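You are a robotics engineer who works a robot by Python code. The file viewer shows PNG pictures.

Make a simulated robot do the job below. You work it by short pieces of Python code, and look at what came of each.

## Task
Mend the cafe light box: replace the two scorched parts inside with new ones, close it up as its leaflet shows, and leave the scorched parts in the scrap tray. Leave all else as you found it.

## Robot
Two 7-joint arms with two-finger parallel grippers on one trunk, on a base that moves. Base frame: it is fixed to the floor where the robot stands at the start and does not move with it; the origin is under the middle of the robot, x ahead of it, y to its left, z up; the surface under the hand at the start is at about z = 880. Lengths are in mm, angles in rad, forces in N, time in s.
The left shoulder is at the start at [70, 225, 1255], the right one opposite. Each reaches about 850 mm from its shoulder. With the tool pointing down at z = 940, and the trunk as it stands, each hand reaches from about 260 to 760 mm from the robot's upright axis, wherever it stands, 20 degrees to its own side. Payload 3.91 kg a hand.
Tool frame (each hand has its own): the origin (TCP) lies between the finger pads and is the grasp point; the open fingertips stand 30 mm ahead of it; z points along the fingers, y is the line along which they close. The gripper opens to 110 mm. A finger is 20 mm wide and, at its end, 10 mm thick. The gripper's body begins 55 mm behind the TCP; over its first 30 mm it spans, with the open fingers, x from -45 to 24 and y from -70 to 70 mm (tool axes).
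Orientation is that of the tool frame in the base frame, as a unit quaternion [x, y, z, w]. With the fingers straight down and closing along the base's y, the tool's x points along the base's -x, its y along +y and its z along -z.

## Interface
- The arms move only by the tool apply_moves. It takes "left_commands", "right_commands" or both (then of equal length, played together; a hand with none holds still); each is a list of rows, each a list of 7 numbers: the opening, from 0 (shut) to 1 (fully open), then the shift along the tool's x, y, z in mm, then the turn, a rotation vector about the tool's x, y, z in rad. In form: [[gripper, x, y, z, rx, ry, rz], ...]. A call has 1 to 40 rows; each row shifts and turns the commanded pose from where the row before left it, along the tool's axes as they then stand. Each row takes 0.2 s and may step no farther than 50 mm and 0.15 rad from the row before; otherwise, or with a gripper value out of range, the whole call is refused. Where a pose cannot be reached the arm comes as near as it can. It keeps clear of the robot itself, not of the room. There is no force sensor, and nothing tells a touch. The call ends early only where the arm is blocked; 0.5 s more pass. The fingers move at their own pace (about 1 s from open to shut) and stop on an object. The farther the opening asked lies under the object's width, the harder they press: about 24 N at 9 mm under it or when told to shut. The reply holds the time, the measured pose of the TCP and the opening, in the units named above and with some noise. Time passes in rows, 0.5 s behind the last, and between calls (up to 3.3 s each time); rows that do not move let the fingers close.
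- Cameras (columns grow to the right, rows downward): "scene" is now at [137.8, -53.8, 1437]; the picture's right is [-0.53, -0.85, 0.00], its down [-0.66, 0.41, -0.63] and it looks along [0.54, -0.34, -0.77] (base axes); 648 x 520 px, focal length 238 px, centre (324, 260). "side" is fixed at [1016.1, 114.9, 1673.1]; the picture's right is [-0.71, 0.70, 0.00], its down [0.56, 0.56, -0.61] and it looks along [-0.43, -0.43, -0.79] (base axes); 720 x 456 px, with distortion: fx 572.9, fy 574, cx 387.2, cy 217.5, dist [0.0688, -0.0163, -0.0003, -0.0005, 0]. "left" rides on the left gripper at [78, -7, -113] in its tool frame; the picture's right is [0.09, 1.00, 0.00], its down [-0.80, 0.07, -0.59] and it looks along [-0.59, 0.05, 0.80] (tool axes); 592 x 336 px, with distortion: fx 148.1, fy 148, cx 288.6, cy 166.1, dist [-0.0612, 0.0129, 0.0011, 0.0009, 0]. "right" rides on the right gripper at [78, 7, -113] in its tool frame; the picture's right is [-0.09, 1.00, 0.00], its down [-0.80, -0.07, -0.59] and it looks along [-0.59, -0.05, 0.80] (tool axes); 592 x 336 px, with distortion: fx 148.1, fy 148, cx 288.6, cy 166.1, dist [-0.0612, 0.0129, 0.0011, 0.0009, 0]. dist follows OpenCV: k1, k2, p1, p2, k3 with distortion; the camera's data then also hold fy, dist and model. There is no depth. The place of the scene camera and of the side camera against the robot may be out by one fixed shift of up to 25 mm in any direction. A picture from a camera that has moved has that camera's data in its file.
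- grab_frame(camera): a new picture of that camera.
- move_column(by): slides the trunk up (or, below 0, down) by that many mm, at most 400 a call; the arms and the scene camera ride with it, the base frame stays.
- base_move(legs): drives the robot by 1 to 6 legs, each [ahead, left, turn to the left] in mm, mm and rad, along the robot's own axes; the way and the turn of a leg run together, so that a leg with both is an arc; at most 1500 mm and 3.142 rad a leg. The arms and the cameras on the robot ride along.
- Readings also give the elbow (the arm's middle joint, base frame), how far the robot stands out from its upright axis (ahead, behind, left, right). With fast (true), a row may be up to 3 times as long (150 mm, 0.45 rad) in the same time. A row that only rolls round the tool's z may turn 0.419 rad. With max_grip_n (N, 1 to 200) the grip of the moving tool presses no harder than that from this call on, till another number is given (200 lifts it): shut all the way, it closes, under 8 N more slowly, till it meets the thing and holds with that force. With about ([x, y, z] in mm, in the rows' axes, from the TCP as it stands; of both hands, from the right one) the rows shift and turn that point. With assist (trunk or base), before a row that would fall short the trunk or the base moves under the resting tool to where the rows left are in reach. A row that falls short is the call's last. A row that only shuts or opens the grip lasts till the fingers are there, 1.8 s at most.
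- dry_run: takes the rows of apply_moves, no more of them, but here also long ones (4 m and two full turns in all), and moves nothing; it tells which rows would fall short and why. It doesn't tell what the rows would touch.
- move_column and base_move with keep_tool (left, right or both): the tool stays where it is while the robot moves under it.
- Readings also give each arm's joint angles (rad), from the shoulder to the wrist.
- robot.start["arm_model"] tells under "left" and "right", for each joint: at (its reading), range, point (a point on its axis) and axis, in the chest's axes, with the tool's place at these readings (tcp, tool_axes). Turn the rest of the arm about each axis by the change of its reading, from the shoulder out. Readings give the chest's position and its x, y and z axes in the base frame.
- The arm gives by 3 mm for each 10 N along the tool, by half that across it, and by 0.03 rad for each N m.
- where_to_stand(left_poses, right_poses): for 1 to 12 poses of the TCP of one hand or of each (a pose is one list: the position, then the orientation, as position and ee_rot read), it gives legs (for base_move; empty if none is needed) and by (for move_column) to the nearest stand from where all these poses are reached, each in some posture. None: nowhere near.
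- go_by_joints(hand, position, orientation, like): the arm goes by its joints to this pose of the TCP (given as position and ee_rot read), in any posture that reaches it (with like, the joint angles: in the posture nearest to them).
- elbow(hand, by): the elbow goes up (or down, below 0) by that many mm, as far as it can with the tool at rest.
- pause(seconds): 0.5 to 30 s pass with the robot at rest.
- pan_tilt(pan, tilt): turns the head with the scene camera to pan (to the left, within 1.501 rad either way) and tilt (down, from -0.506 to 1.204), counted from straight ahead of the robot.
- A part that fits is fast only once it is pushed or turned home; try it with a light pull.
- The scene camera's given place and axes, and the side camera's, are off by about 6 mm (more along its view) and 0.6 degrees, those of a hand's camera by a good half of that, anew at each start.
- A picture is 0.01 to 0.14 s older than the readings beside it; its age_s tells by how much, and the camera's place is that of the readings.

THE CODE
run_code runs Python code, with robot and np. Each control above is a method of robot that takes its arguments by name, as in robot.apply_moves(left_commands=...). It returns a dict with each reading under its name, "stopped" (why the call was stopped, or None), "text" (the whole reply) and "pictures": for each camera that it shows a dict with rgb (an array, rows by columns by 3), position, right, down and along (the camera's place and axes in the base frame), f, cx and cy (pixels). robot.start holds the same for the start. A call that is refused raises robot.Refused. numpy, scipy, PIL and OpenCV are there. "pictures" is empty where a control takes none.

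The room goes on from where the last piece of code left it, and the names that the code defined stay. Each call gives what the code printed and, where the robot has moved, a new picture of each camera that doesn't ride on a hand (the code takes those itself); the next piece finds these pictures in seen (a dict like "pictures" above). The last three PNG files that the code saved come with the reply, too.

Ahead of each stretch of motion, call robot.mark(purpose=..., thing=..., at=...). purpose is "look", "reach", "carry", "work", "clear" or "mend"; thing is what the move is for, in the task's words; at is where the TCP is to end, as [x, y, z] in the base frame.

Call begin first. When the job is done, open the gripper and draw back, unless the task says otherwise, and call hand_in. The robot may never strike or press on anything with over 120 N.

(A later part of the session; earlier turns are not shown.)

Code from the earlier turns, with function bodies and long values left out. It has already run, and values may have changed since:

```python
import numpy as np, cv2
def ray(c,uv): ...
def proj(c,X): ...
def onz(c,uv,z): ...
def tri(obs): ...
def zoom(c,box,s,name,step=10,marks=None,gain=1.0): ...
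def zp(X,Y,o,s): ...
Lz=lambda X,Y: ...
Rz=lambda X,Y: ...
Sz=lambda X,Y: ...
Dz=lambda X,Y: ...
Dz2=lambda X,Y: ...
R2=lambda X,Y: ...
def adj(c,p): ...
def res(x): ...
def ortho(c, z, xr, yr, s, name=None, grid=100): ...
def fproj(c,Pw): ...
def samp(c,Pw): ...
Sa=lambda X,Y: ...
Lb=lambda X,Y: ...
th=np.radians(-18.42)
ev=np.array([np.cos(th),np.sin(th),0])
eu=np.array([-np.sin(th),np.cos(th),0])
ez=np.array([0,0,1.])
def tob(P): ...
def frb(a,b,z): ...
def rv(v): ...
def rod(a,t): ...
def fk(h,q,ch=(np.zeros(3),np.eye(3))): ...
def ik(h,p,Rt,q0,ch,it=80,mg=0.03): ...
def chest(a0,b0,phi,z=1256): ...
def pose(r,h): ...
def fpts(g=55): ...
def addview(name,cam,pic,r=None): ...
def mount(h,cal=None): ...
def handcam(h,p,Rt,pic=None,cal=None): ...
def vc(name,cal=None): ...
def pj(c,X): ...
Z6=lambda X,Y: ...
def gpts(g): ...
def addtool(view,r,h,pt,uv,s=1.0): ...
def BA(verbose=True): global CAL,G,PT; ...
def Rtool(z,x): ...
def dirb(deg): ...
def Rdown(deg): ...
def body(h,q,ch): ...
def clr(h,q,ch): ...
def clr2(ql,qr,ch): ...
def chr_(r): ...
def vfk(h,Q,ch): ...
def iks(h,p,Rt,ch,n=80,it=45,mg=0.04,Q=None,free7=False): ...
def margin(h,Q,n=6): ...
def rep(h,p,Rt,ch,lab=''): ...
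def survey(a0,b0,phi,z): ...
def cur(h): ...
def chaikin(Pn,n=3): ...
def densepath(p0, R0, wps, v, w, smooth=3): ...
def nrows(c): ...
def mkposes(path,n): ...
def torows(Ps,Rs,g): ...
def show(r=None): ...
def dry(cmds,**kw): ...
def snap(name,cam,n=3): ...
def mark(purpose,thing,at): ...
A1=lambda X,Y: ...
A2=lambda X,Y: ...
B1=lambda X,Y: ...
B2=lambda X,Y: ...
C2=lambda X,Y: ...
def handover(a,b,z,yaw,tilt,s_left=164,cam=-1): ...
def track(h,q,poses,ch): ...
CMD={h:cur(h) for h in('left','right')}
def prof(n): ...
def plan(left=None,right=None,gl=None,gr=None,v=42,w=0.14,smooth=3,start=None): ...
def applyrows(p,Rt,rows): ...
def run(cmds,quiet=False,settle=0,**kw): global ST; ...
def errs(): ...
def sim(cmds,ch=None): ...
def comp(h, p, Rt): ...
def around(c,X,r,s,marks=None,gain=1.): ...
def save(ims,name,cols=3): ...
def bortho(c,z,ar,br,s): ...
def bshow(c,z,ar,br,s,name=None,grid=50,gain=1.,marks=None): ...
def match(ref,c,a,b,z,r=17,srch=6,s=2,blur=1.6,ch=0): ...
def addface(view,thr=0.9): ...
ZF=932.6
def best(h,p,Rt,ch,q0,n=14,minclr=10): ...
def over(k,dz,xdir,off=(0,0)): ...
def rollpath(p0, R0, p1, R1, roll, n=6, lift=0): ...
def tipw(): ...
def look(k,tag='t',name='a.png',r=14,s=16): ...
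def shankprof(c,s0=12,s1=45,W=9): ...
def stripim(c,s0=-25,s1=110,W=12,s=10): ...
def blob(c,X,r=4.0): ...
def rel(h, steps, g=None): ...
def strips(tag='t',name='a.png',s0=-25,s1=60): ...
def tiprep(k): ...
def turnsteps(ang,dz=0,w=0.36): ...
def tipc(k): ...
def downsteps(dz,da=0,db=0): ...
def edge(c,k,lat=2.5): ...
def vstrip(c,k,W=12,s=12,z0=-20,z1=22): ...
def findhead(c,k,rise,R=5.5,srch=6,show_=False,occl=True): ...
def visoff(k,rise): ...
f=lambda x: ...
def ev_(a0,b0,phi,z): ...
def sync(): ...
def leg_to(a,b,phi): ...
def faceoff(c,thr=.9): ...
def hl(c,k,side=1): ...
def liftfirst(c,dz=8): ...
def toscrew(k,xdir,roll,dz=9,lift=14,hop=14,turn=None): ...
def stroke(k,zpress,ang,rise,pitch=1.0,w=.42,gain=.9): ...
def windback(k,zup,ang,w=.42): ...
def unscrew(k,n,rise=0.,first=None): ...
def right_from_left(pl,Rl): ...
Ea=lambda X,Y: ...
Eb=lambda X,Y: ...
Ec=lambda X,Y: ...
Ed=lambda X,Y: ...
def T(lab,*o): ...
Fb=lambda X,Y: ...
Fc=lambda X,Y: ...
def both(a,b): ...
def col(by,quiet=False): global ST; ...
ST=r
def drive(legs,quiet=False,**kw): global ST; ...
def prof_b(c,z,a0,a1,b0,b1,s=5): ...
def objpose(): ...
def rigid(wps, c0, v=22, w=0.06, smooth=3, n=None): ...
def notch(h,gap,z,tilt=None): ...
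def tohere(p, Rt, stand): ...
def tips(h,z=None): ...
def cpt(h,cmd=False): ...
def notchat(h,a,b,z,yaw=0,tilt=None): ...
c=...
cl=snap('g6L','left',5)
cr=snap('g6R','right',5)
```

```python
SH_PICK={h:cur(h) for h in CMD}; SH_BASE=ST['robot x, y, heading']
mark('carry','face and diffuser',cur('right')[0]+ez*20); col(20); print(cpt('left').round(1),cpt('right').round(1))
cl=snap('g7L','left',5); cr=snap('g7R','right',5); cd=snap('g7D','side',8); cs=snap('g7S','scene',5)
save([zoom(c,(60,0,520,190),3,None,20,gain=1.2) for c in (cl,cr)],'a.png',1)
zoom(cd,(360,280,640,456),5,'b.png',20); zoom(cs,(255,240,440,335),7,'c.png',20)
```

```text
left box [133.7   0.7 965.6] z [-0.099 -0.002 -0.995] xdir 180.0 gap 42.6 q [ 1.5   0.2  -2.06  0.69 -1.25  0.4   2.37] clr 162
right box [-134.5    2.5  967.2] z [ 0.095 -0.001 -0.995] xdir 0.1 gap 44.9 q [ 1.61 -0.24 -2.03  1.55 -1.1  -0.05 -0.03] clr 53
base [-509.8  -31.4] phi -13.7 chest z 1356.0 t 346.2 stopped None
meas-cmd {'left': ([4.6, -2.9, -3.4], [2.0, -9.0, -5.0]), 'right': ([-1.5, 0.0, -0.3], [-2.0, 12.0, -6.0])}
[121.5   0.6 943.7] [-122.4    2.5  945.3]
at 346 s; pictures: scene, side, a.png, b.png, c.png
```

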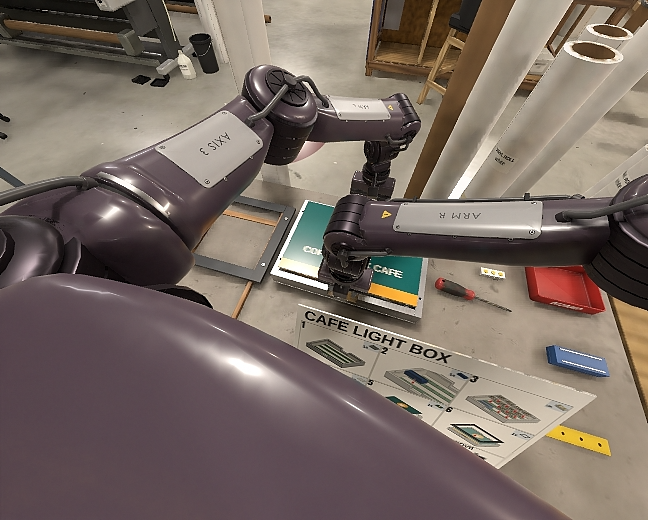

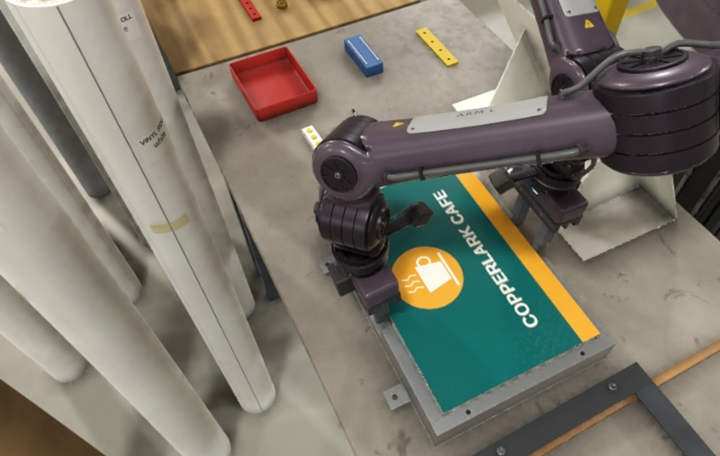

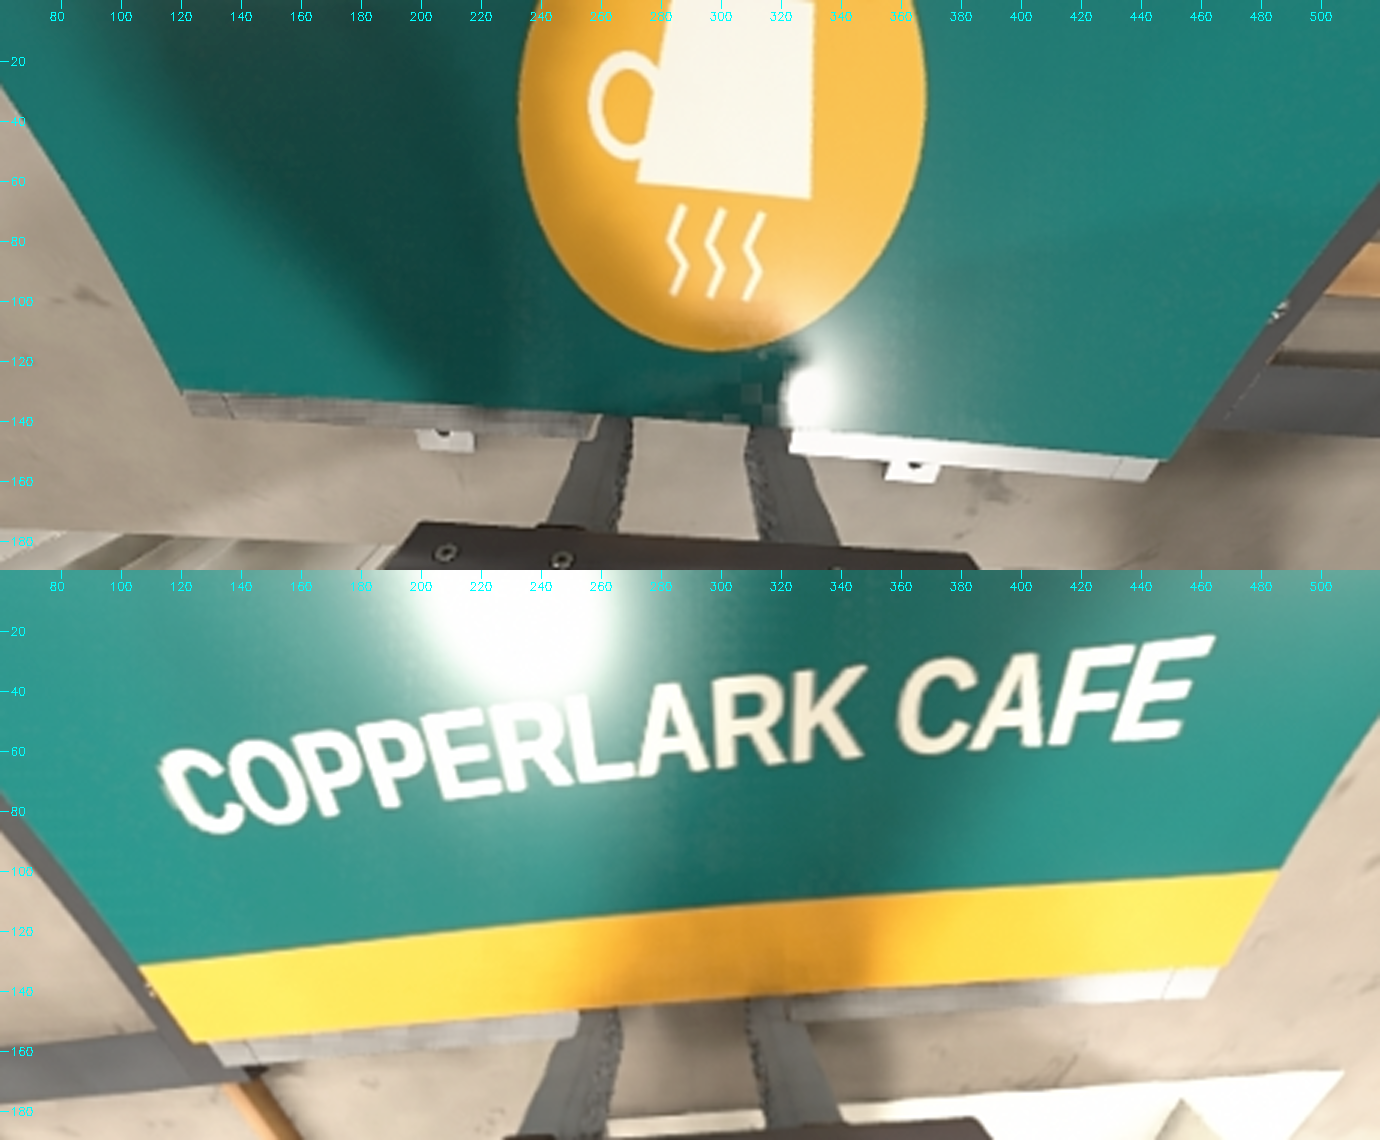

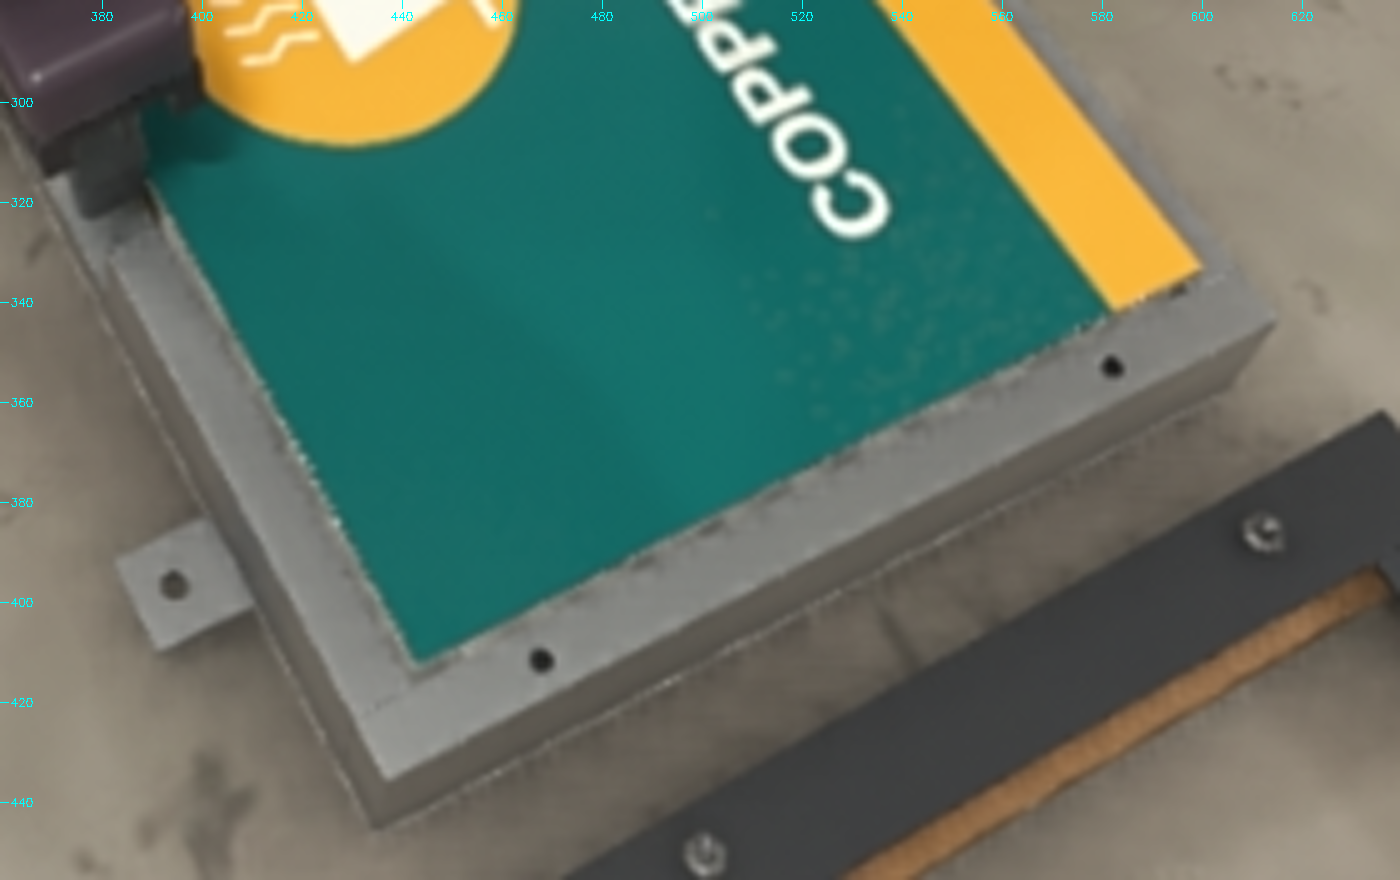

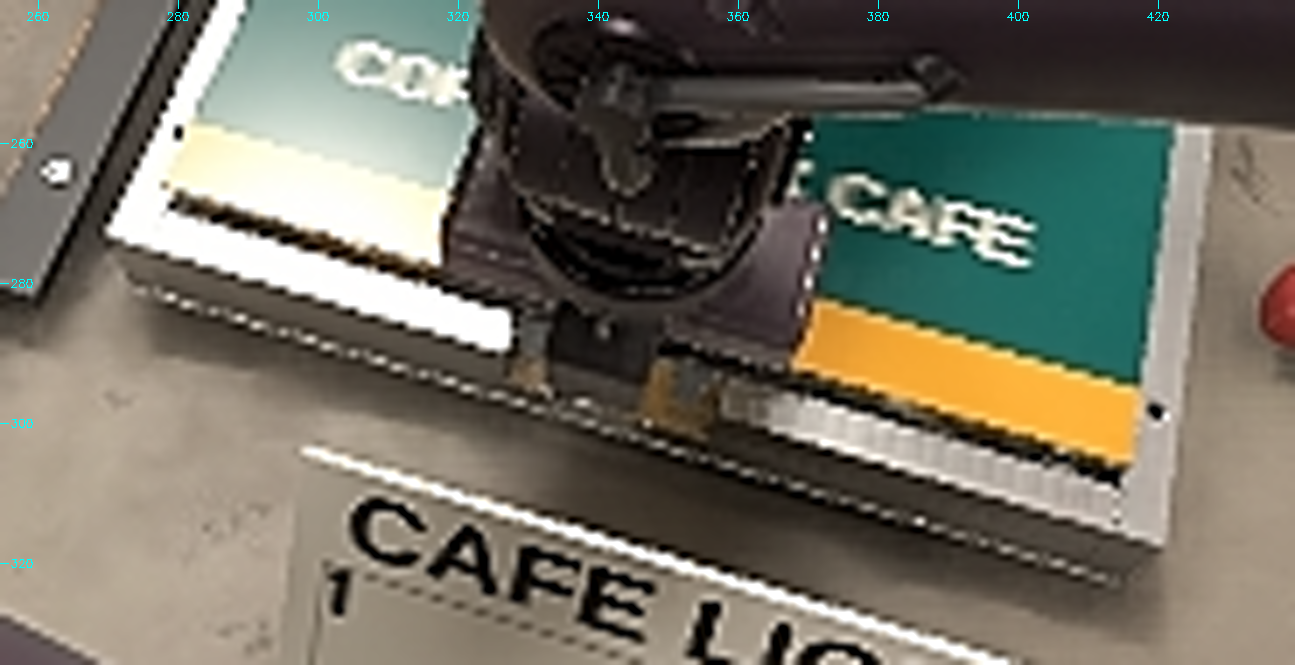

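```python
def legs_to(pts,phi=None):
    x,y,hd=ST['robot x, y, heading']; out=[]
    for i,(a,b) in enumerate(pts):
        T_=frb(a,b,0); t=0 if (phi is None or i<len(pts)-1) else th+np.radians(phi)-hd
        d=rv([0,0,-hd])@np.array([T_[0]-x,T_[1]-y,0])
        V=np.eye(2) if abs(t)<1e-4 else np.array([[np.sin(t),-(1-np.cos(t))],[1-np.cos(t),np.sin(t)]])/t
        l=np.linalg.solve(V,d[:2]); out.append([float(l[0]),float(l[1]),float(t)]); x,y,hd=T_[0],T_[1],hd+t
    return out
def basepos(): b=ST['robot x, y, heading']; return np.r_[tob([b[0],b[1],0])[:2],np.degrees(b[2]-th)]
mark('carry','face and diffuser',frb(-464,365,918)); col(20,True)
drive(legs_to([(-510,150),(-840,332)])); print(cpt('left').round(1),cpt('right').round(1))
cl=snap('g8L','left',5); cr=snap('g8R','right',5); cd=snap('g8D','side',10); cs=snap('g8S','scene',5)
save([zoom(c,(60,0,520,190),3,None,20,gain=1.2) for c in (cl,cr)],'a.png',1)
zoom(cd,(290,130,640,456),4,'b.png',20)
```

```text
left box [-185.   368.1  985.7] z [-0.095 -0.003 -0.996] xdir 179.8 gap 42.6 q [ 1.5   0.2  -2.08  0.69 -1.23  0.42  2.38] clr 260
right box [-452.   369.4  986.7] z [ 0.095 -0.001 -0.995] xdir -0.0 gap 44.9 q [ 1.61 -0.24 -2.04  1.55 -1.09 -0.05 -0.03] clr 272
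base [-823.7  332.9] phi -14.2 chest z 1378.6 t 361.7 stopped None
meas-cmd {'left': ([-0.4, 5.4, -3.3], [0.0, -13.0, -1.0]), 'right': ([-5.3, 5.6, -0.8], [-2.0, 12.0, 0.0])}
[-197.1  368.1  963.7] [-439.9  369.4  964.8]
at 362 s; pictures: scene, side, a.png, b.png
```

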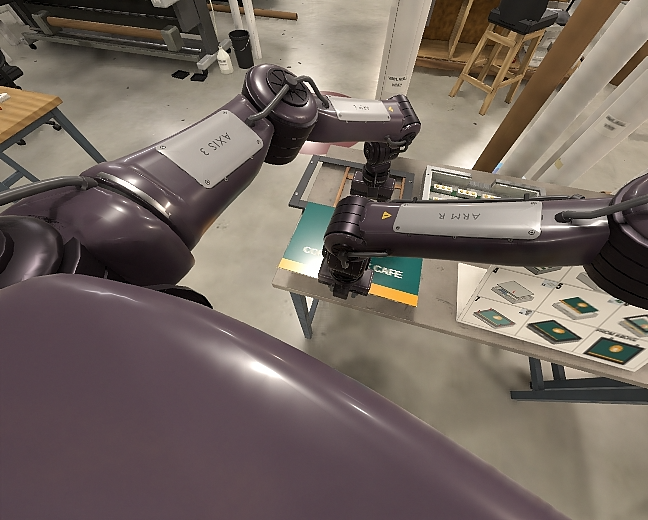

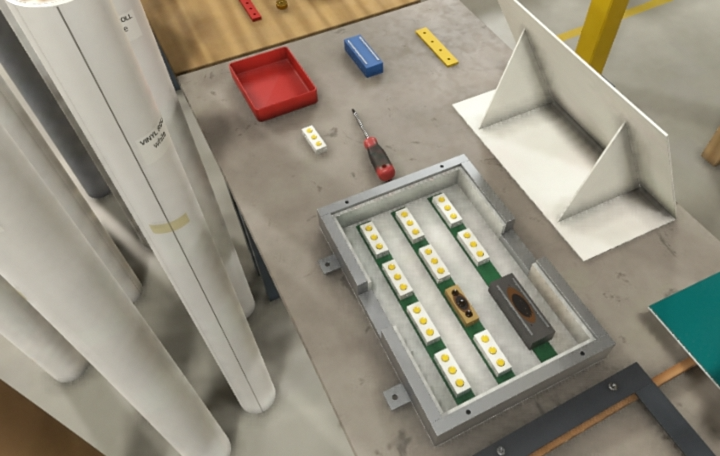

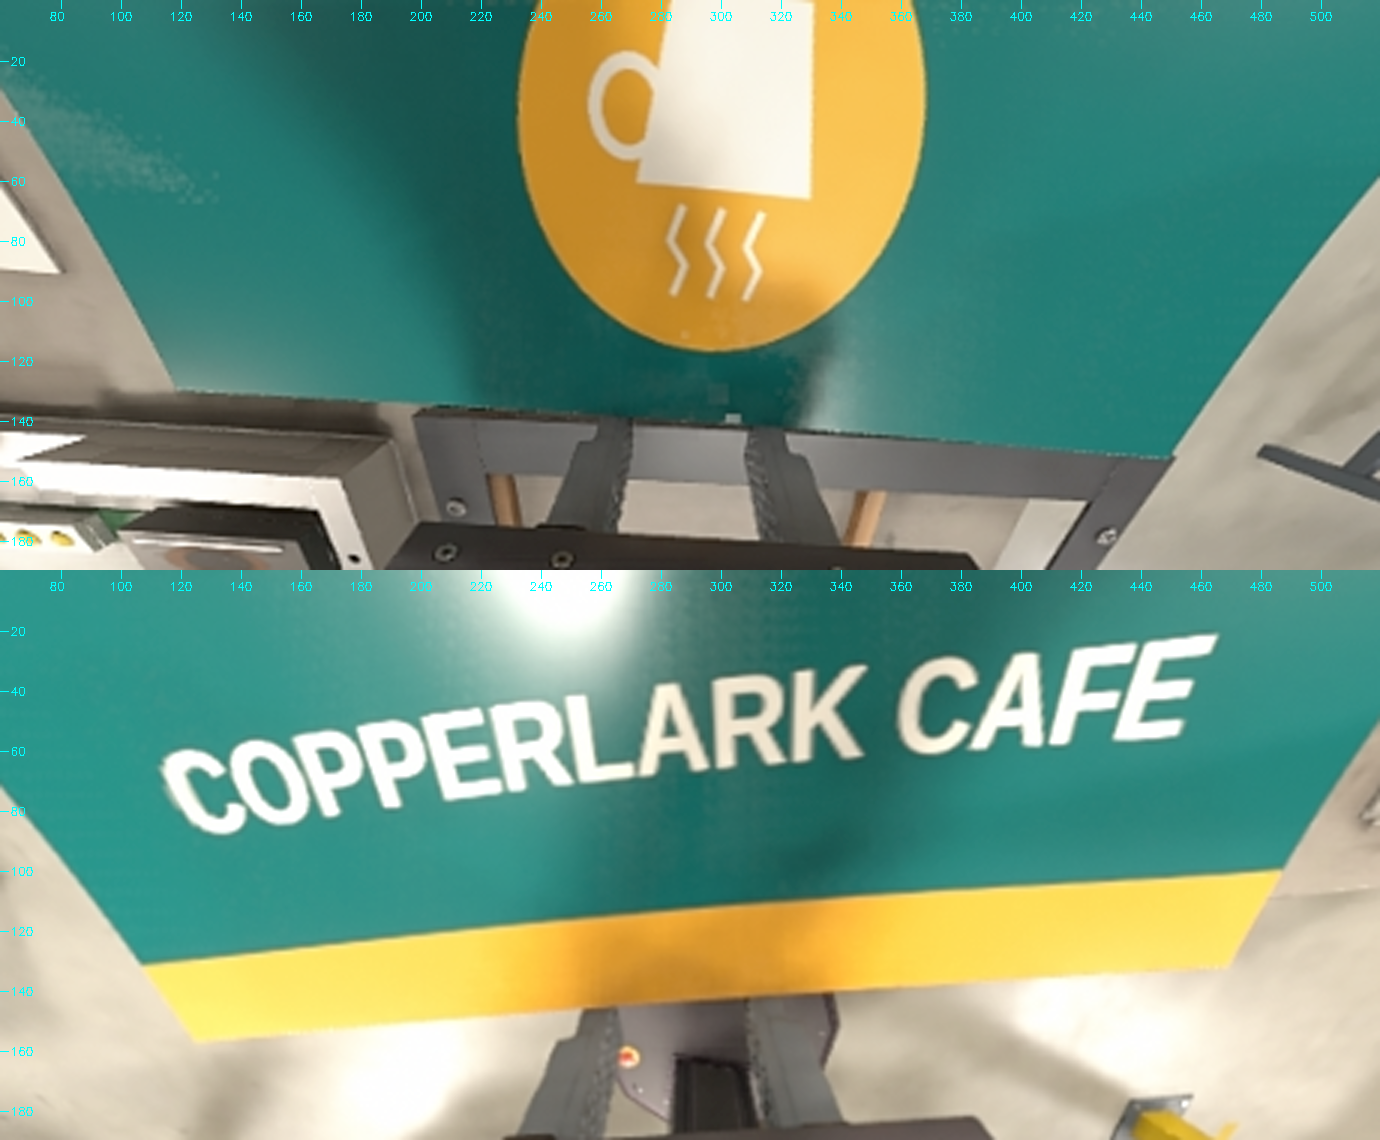

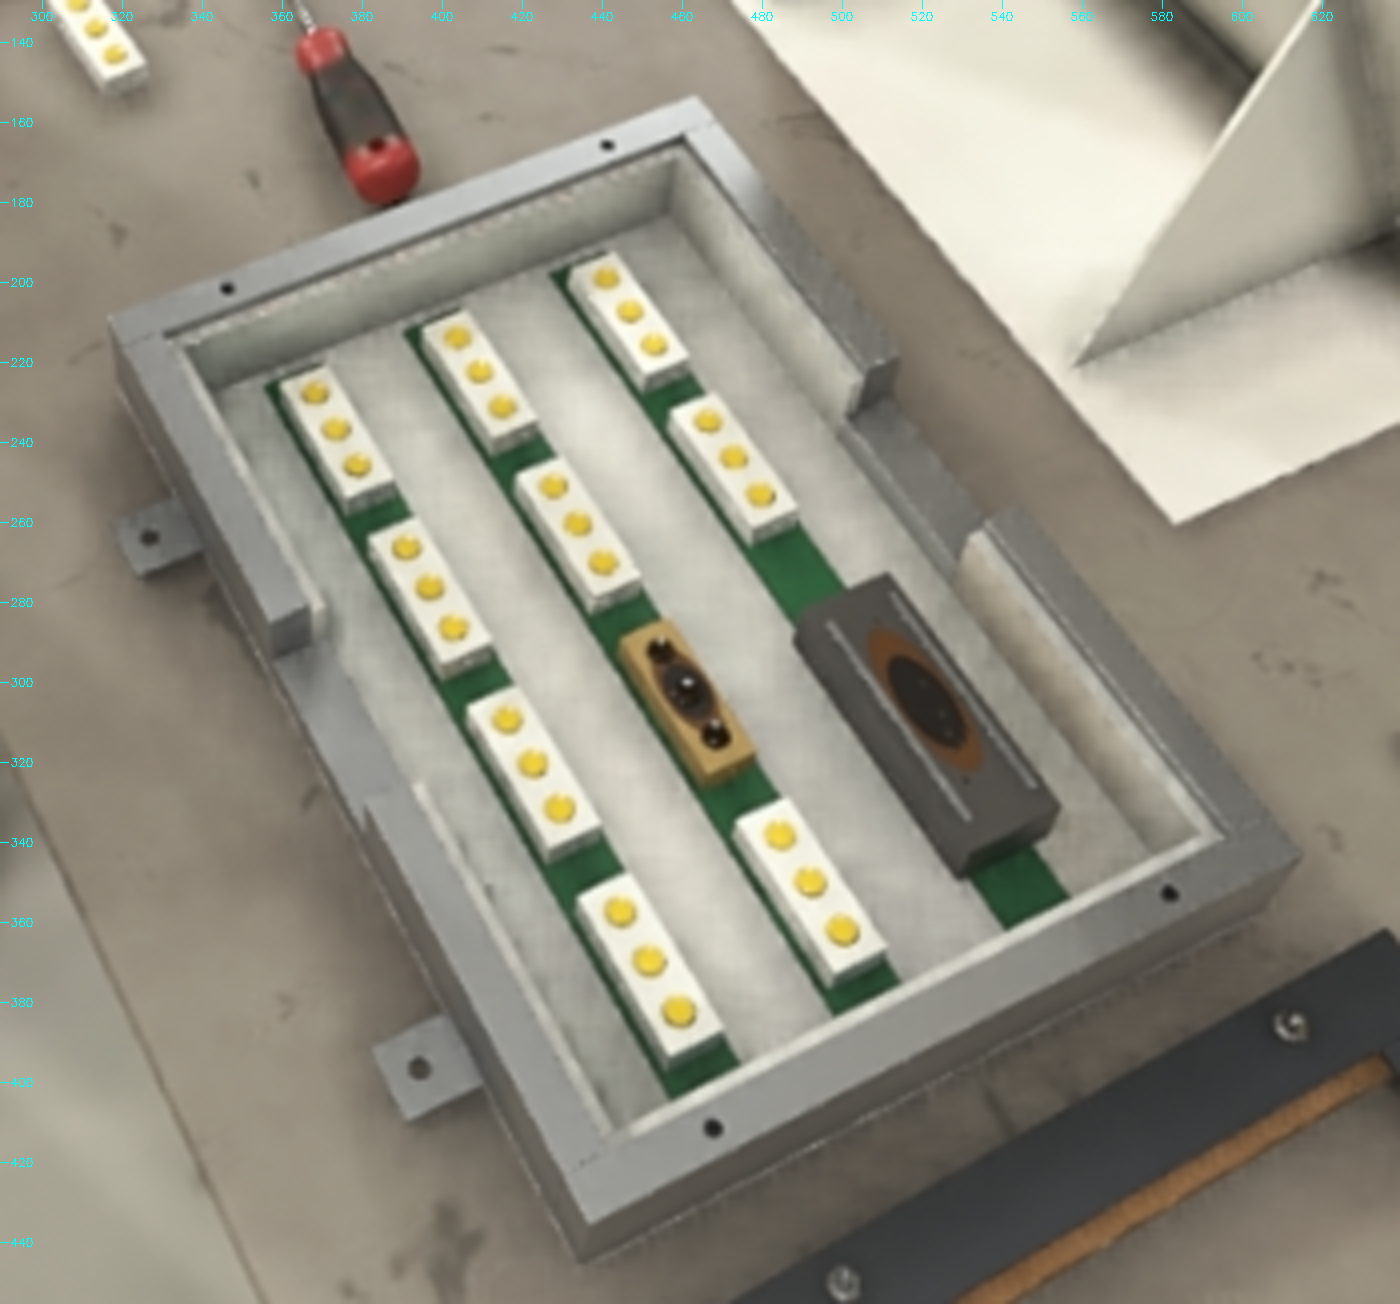

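```python
bshow(vc('g8L'),900.5,(-200,-100),(210,650),3,'a.png',20)
c0=(cur('left')[0]+cur('right')[0])/2
run(rigid([(c0-ev*11-eu*3,0)],c0,v=4),quiet=True); print(cpt('left').round(1),cpt('right').round(1))
col(-60); print(cpt('left').round(1),cpt('right').round(1))
cl=snap('g9L','left',5); cr=snap('g9R','right',5); cs=snap('g9S','scene',5)
zoom(cl,(120,100,480,190),4,'b.png',20,gain=1.3); zoom(cs,(255,150,440,335),6,'c.png',20)
```

```text
[-207.3  363.6  964.4] [-451.5  365.8  964.8]
left box [-195.1  364.8  927.5] z [-0.095 -0.003 -0.996] xdir 180.0 gap 42.6 q [ 1.51  0.24 -2.04  0.79 -1.23  0.36  2.42] clr 257
right box [-463.4  364.7  926.6] z [ 0.093 -0.001 -0.996] xdir -0.0 gap 44.9 q [ 1.61 -0.23 -2.03  1.59 -1.1  -0.07 -0.  ] clr 252
base [-823.5  332.7] phi -14.2 chest z 1318.9 t 364.3 stopped None
meas-cmd {'left': ([0.4, 5.1, -1.5], [0.0, -13.0, 3.0]), 'right': ([-5.7, 3.9, -0.9], [-3.0, 14.0, 0.0])}
[-207.3  364.8  905.5] [-451.3  364.6  904.6]
at 364 s; pictures: scene, side, a.png, b.png, c.png
```

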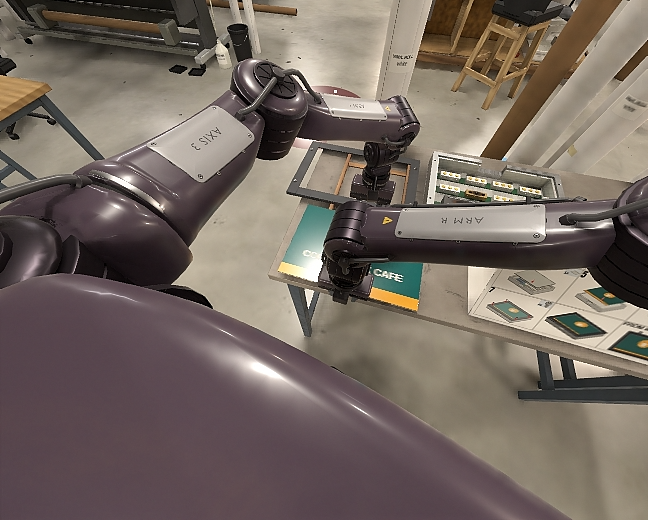

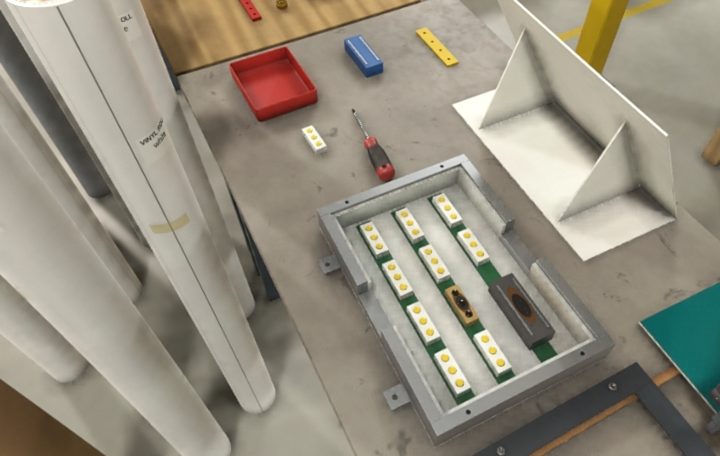

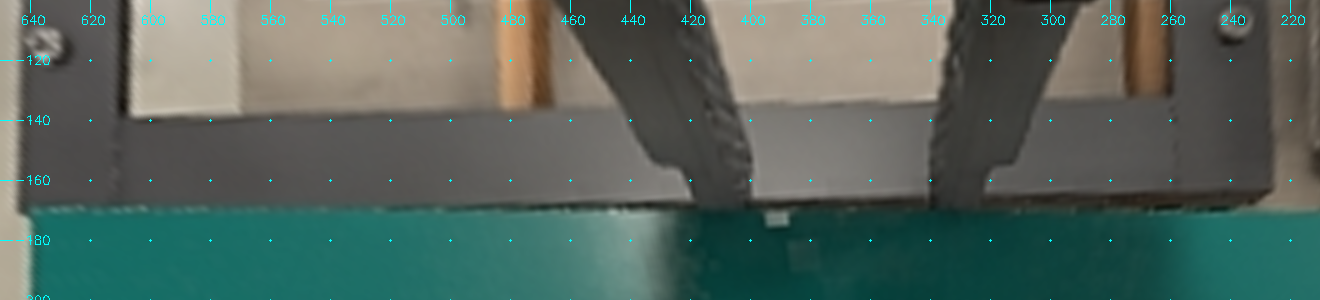

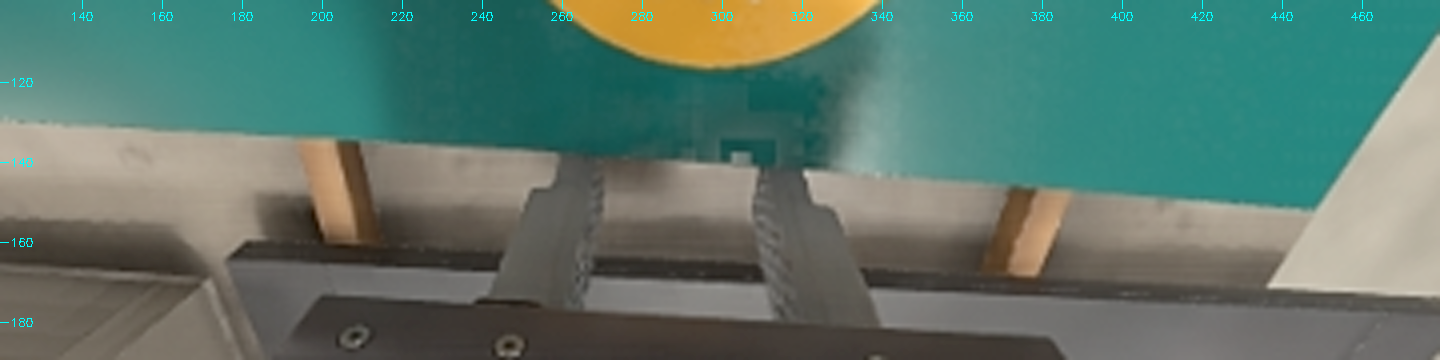

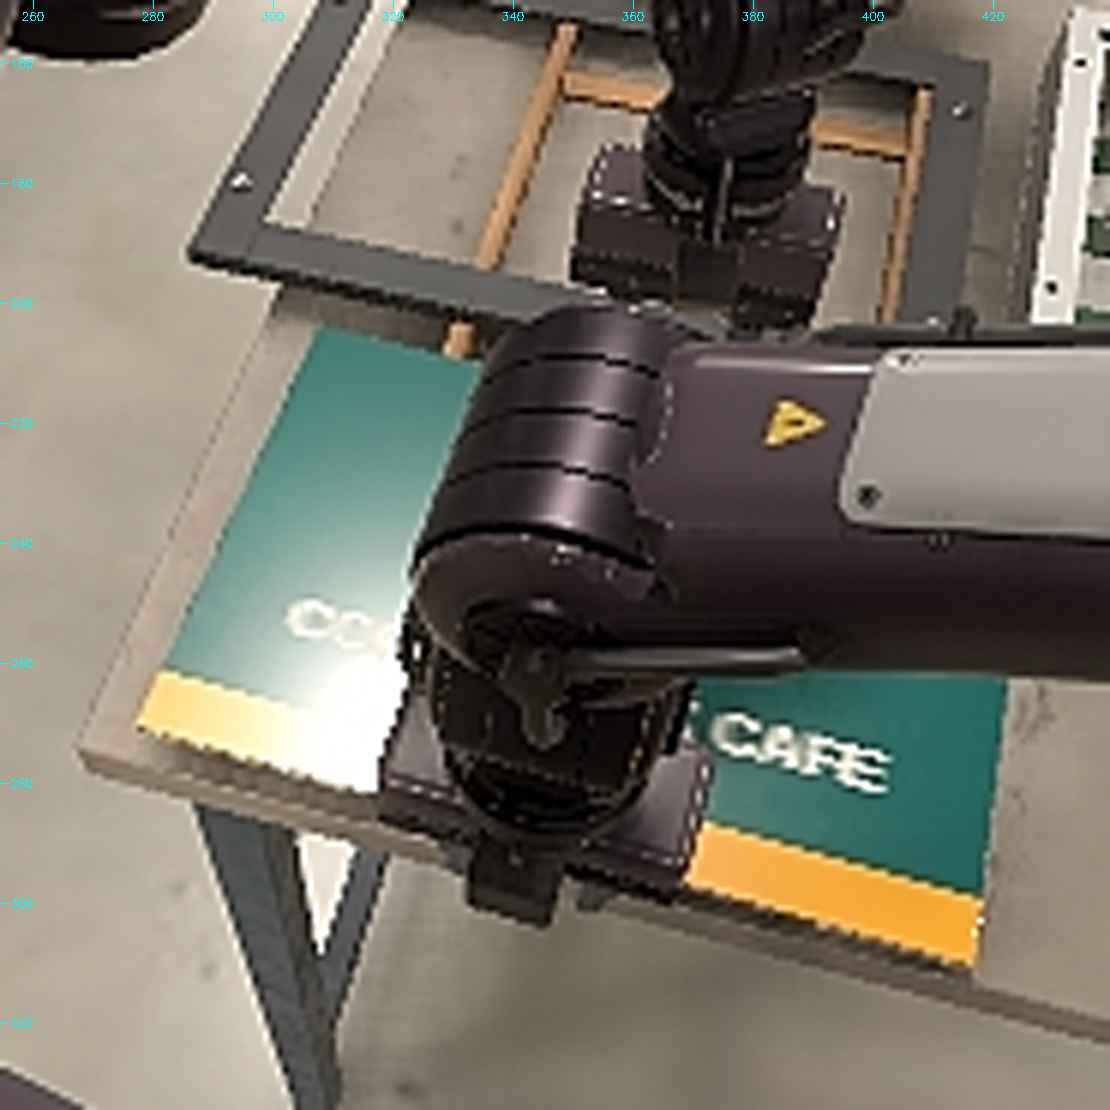

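```python
col(-11); print(cpt('left').round(1),cpt('right').round(1))
SH_REST={h:cur(h) for h in CMD}; SH_REST_BASE=ST['robot x, y, heading']; snap('h0L','left',5); snap('h0R','right',5)
for z in (0,100): print([tob(onz(vc('g9S'),uv,z)).round(0) for uv in ((518,397),(648,403),(545,389),(570,378),(308,335))])
zoom(vc('g9S'),(480,320,648,440),7,'a.png',20,gain=1.6)
```

```text
left box [-195.4  365.2  915.8] z [-0.095 -0.001 -0.995] xdir 180.0 gap 42.6 q [ 1.52  0.24 -2.05  0.79 -1.23  0.36  2.42] clr 255
right box [-462.7  364.8  916.7] z [ 0.093  0.001 -0.996] xdir -0.0 gap 44.9 q [ 1.62 -0.23 -2.03  1.6  -1.1  -0.07 -0.  ] clr 245
base [-823.5  332.7] phi -14.2 chest z 1306.9 t 365.1 stopped None
meas-cmd {'left': ([0.2, 5.5, -2.2], [2.0, -12.0, 3.0]), 'right': ([-5.0, 4.0, 0.2], [-1.0, 15.0, 0.0])}
[-207.5  365.2  893.9] [-450.6  364.8  894.7]
[array([-394., -651.,    0.]), array([ -220., -1304.,     0.]), array([-311., -793.,   -0.]), array([-212., -932.,    0.]), array([-421.,  529.,    0.])]
[array([-414., -583.,  100.]), array([ -252., -1192.,   100.]), array([-336., -716.,  100.]), array([-243., -846.,  100.]), array([-439.,  516.,  100.])]
at 365 s; pictures: scene, side, a.png
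```

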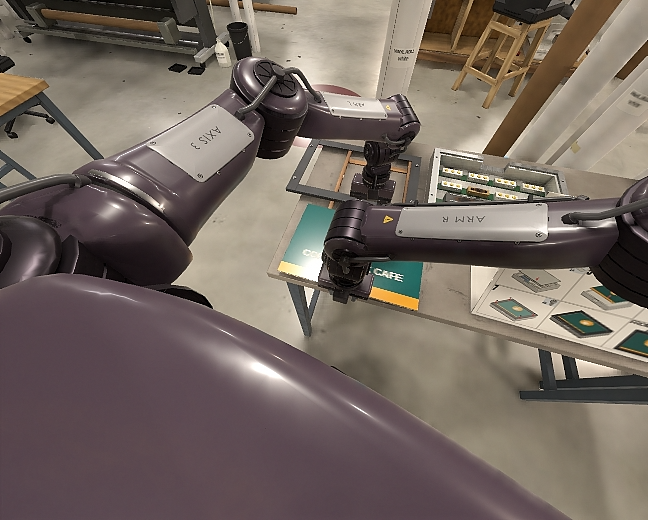

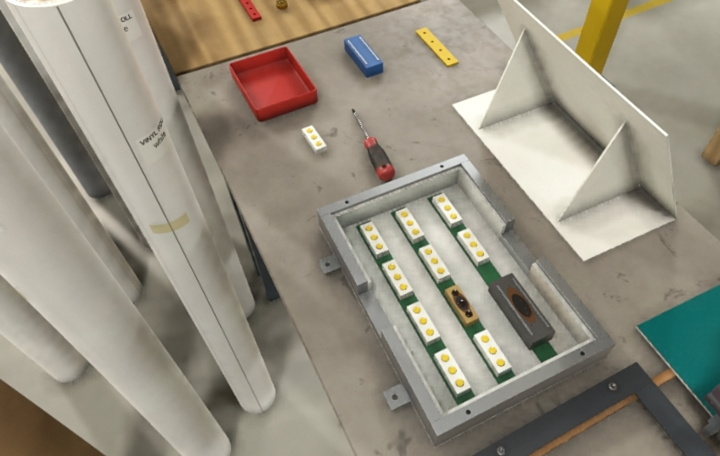

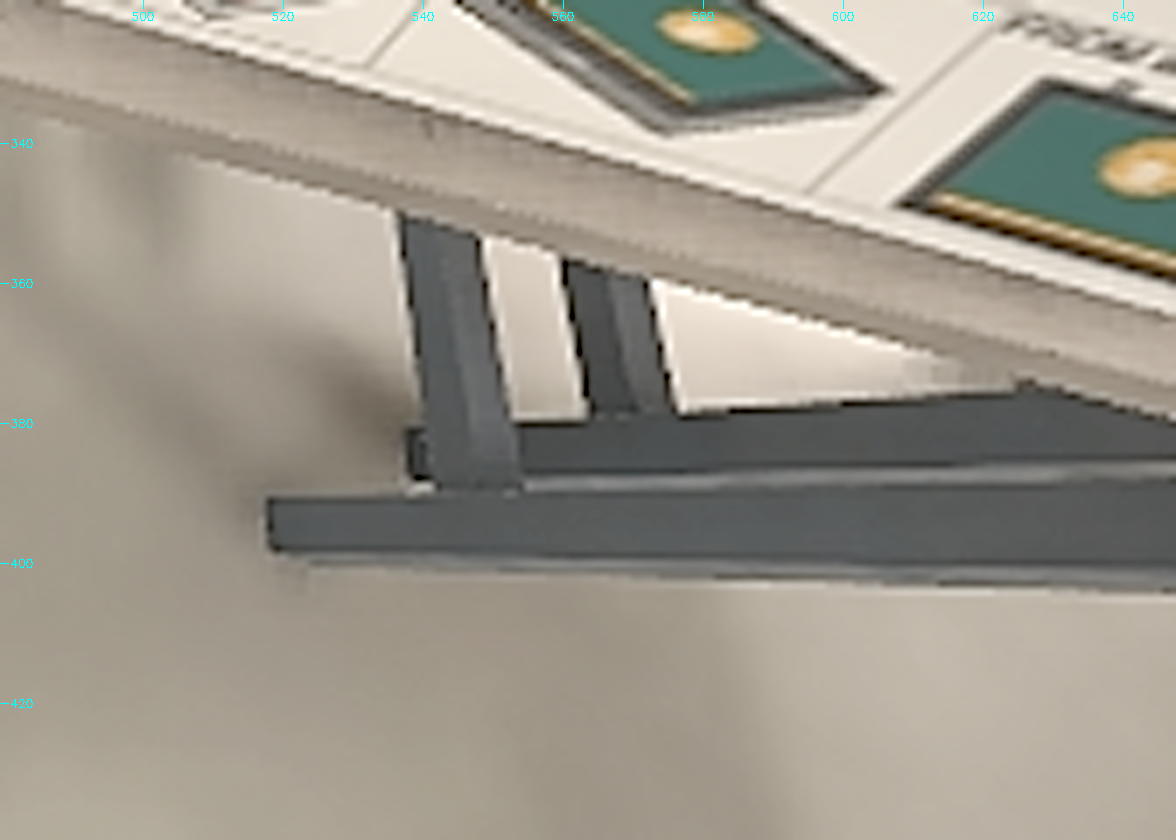

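```python
run(both(rel('left',[(0,0,-1.2,0),(0,0,-1,0)]),rel('right',[(0,0,-1.2,0),(0,0,-1,0)])),settle=1); print(cpt('left').round(1),cpt('right').round(1))
SH_REST={h:cur(h) for h in CMD}
mark('clear','face and diffuser',cur('right')[0]-ev*8)
run(both(rel('left',[(2,0,0,0),(3,0,0,0),(3,0,0,0),(2,0,0,0)]),rel('right',[(-2,0,0,0),(-3,0,0,0),(-3,0,0,0),(-2,0,0,0)])),settle=1); print(cpt('left').round(1),cpt('right').round(1))
cl=snap('h1L','left',5); cr=snap('h1R','right',5); cd=snap('h1D','side',10)
save([bshow(cl,901,(-260,-160),(160,570),3.4,None,10),bshow(cr,901,(-490,-390),(160,570),3.4,None,10)],'a.png',1)
bshow(cd,897,(-150,150),(-210,210),3.3,'b.png',20)
save([bshow(vc('f5S'),905,(-230,150),(-720,-330),1.9,None,50),bshow(cd,905,(-230,150),(-720,-330),1.9,None,50)],'c.png',2)
```

```text
left box [-195.4  365.2  915.6] z [-0.095 -0.001 -0.995] xdir 180.0 gap 42.6 q [ 1.51  0.24 -2.05  0.78 -1.23  0.37  2.42] clr 253
right box [-463.3  364.4  916.1] z [ 0.097 -0.    -0.995] xdir -0.0 gap 44.9 q [ 1.61 -0.23 -2.03  1.59 -1.1  -0.07 -0.  ] clr 247
base [-823.5  332.7] phi -14.2 chest z 1307.4 t 365.7 stopped None
meas-cmd {'left': ([0.1, 5.4, -0.2], [2.0, -12.0, 3.0]), 'right': ([-5.6, 3.6, 1.8], [-2.0, 10.0, 0.0])}
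[-207.6  365.1  893.7] [-451.1  364.4  894.2]
left box [-186.7  365.   912.9] z [-0.105 -0.003 -0.994] xdir 179.7 gap 42.3 q [ 1.5   0.18 -2.08  0.67 -1.24  0.43  2.37] clr 252
right box [-471.5  364.6  914.5] z [ 0.103  0.001 -0.995] xdir -0.0 gap 44.8 q [ 1.61 -0.23 -2.03  1.62 -1.1  -0.09  0.02] clr 246
base [-823.5  332.7] phi -14.2 chest z 1305.8 t 367.5 stopped None
meas-cmd {'left': ([-1.1, 5.3, -2.9], [1.0, -3.0, -2.0]), 'right': ([-3.8, 3.8, 0.2], [-1.0, 4.0, 0.0])}
[-199.   365.   891.1] [-459.2  364.6  892.7]
at 368 s; pictures: scene, side, a.png, b.png, c.png
```

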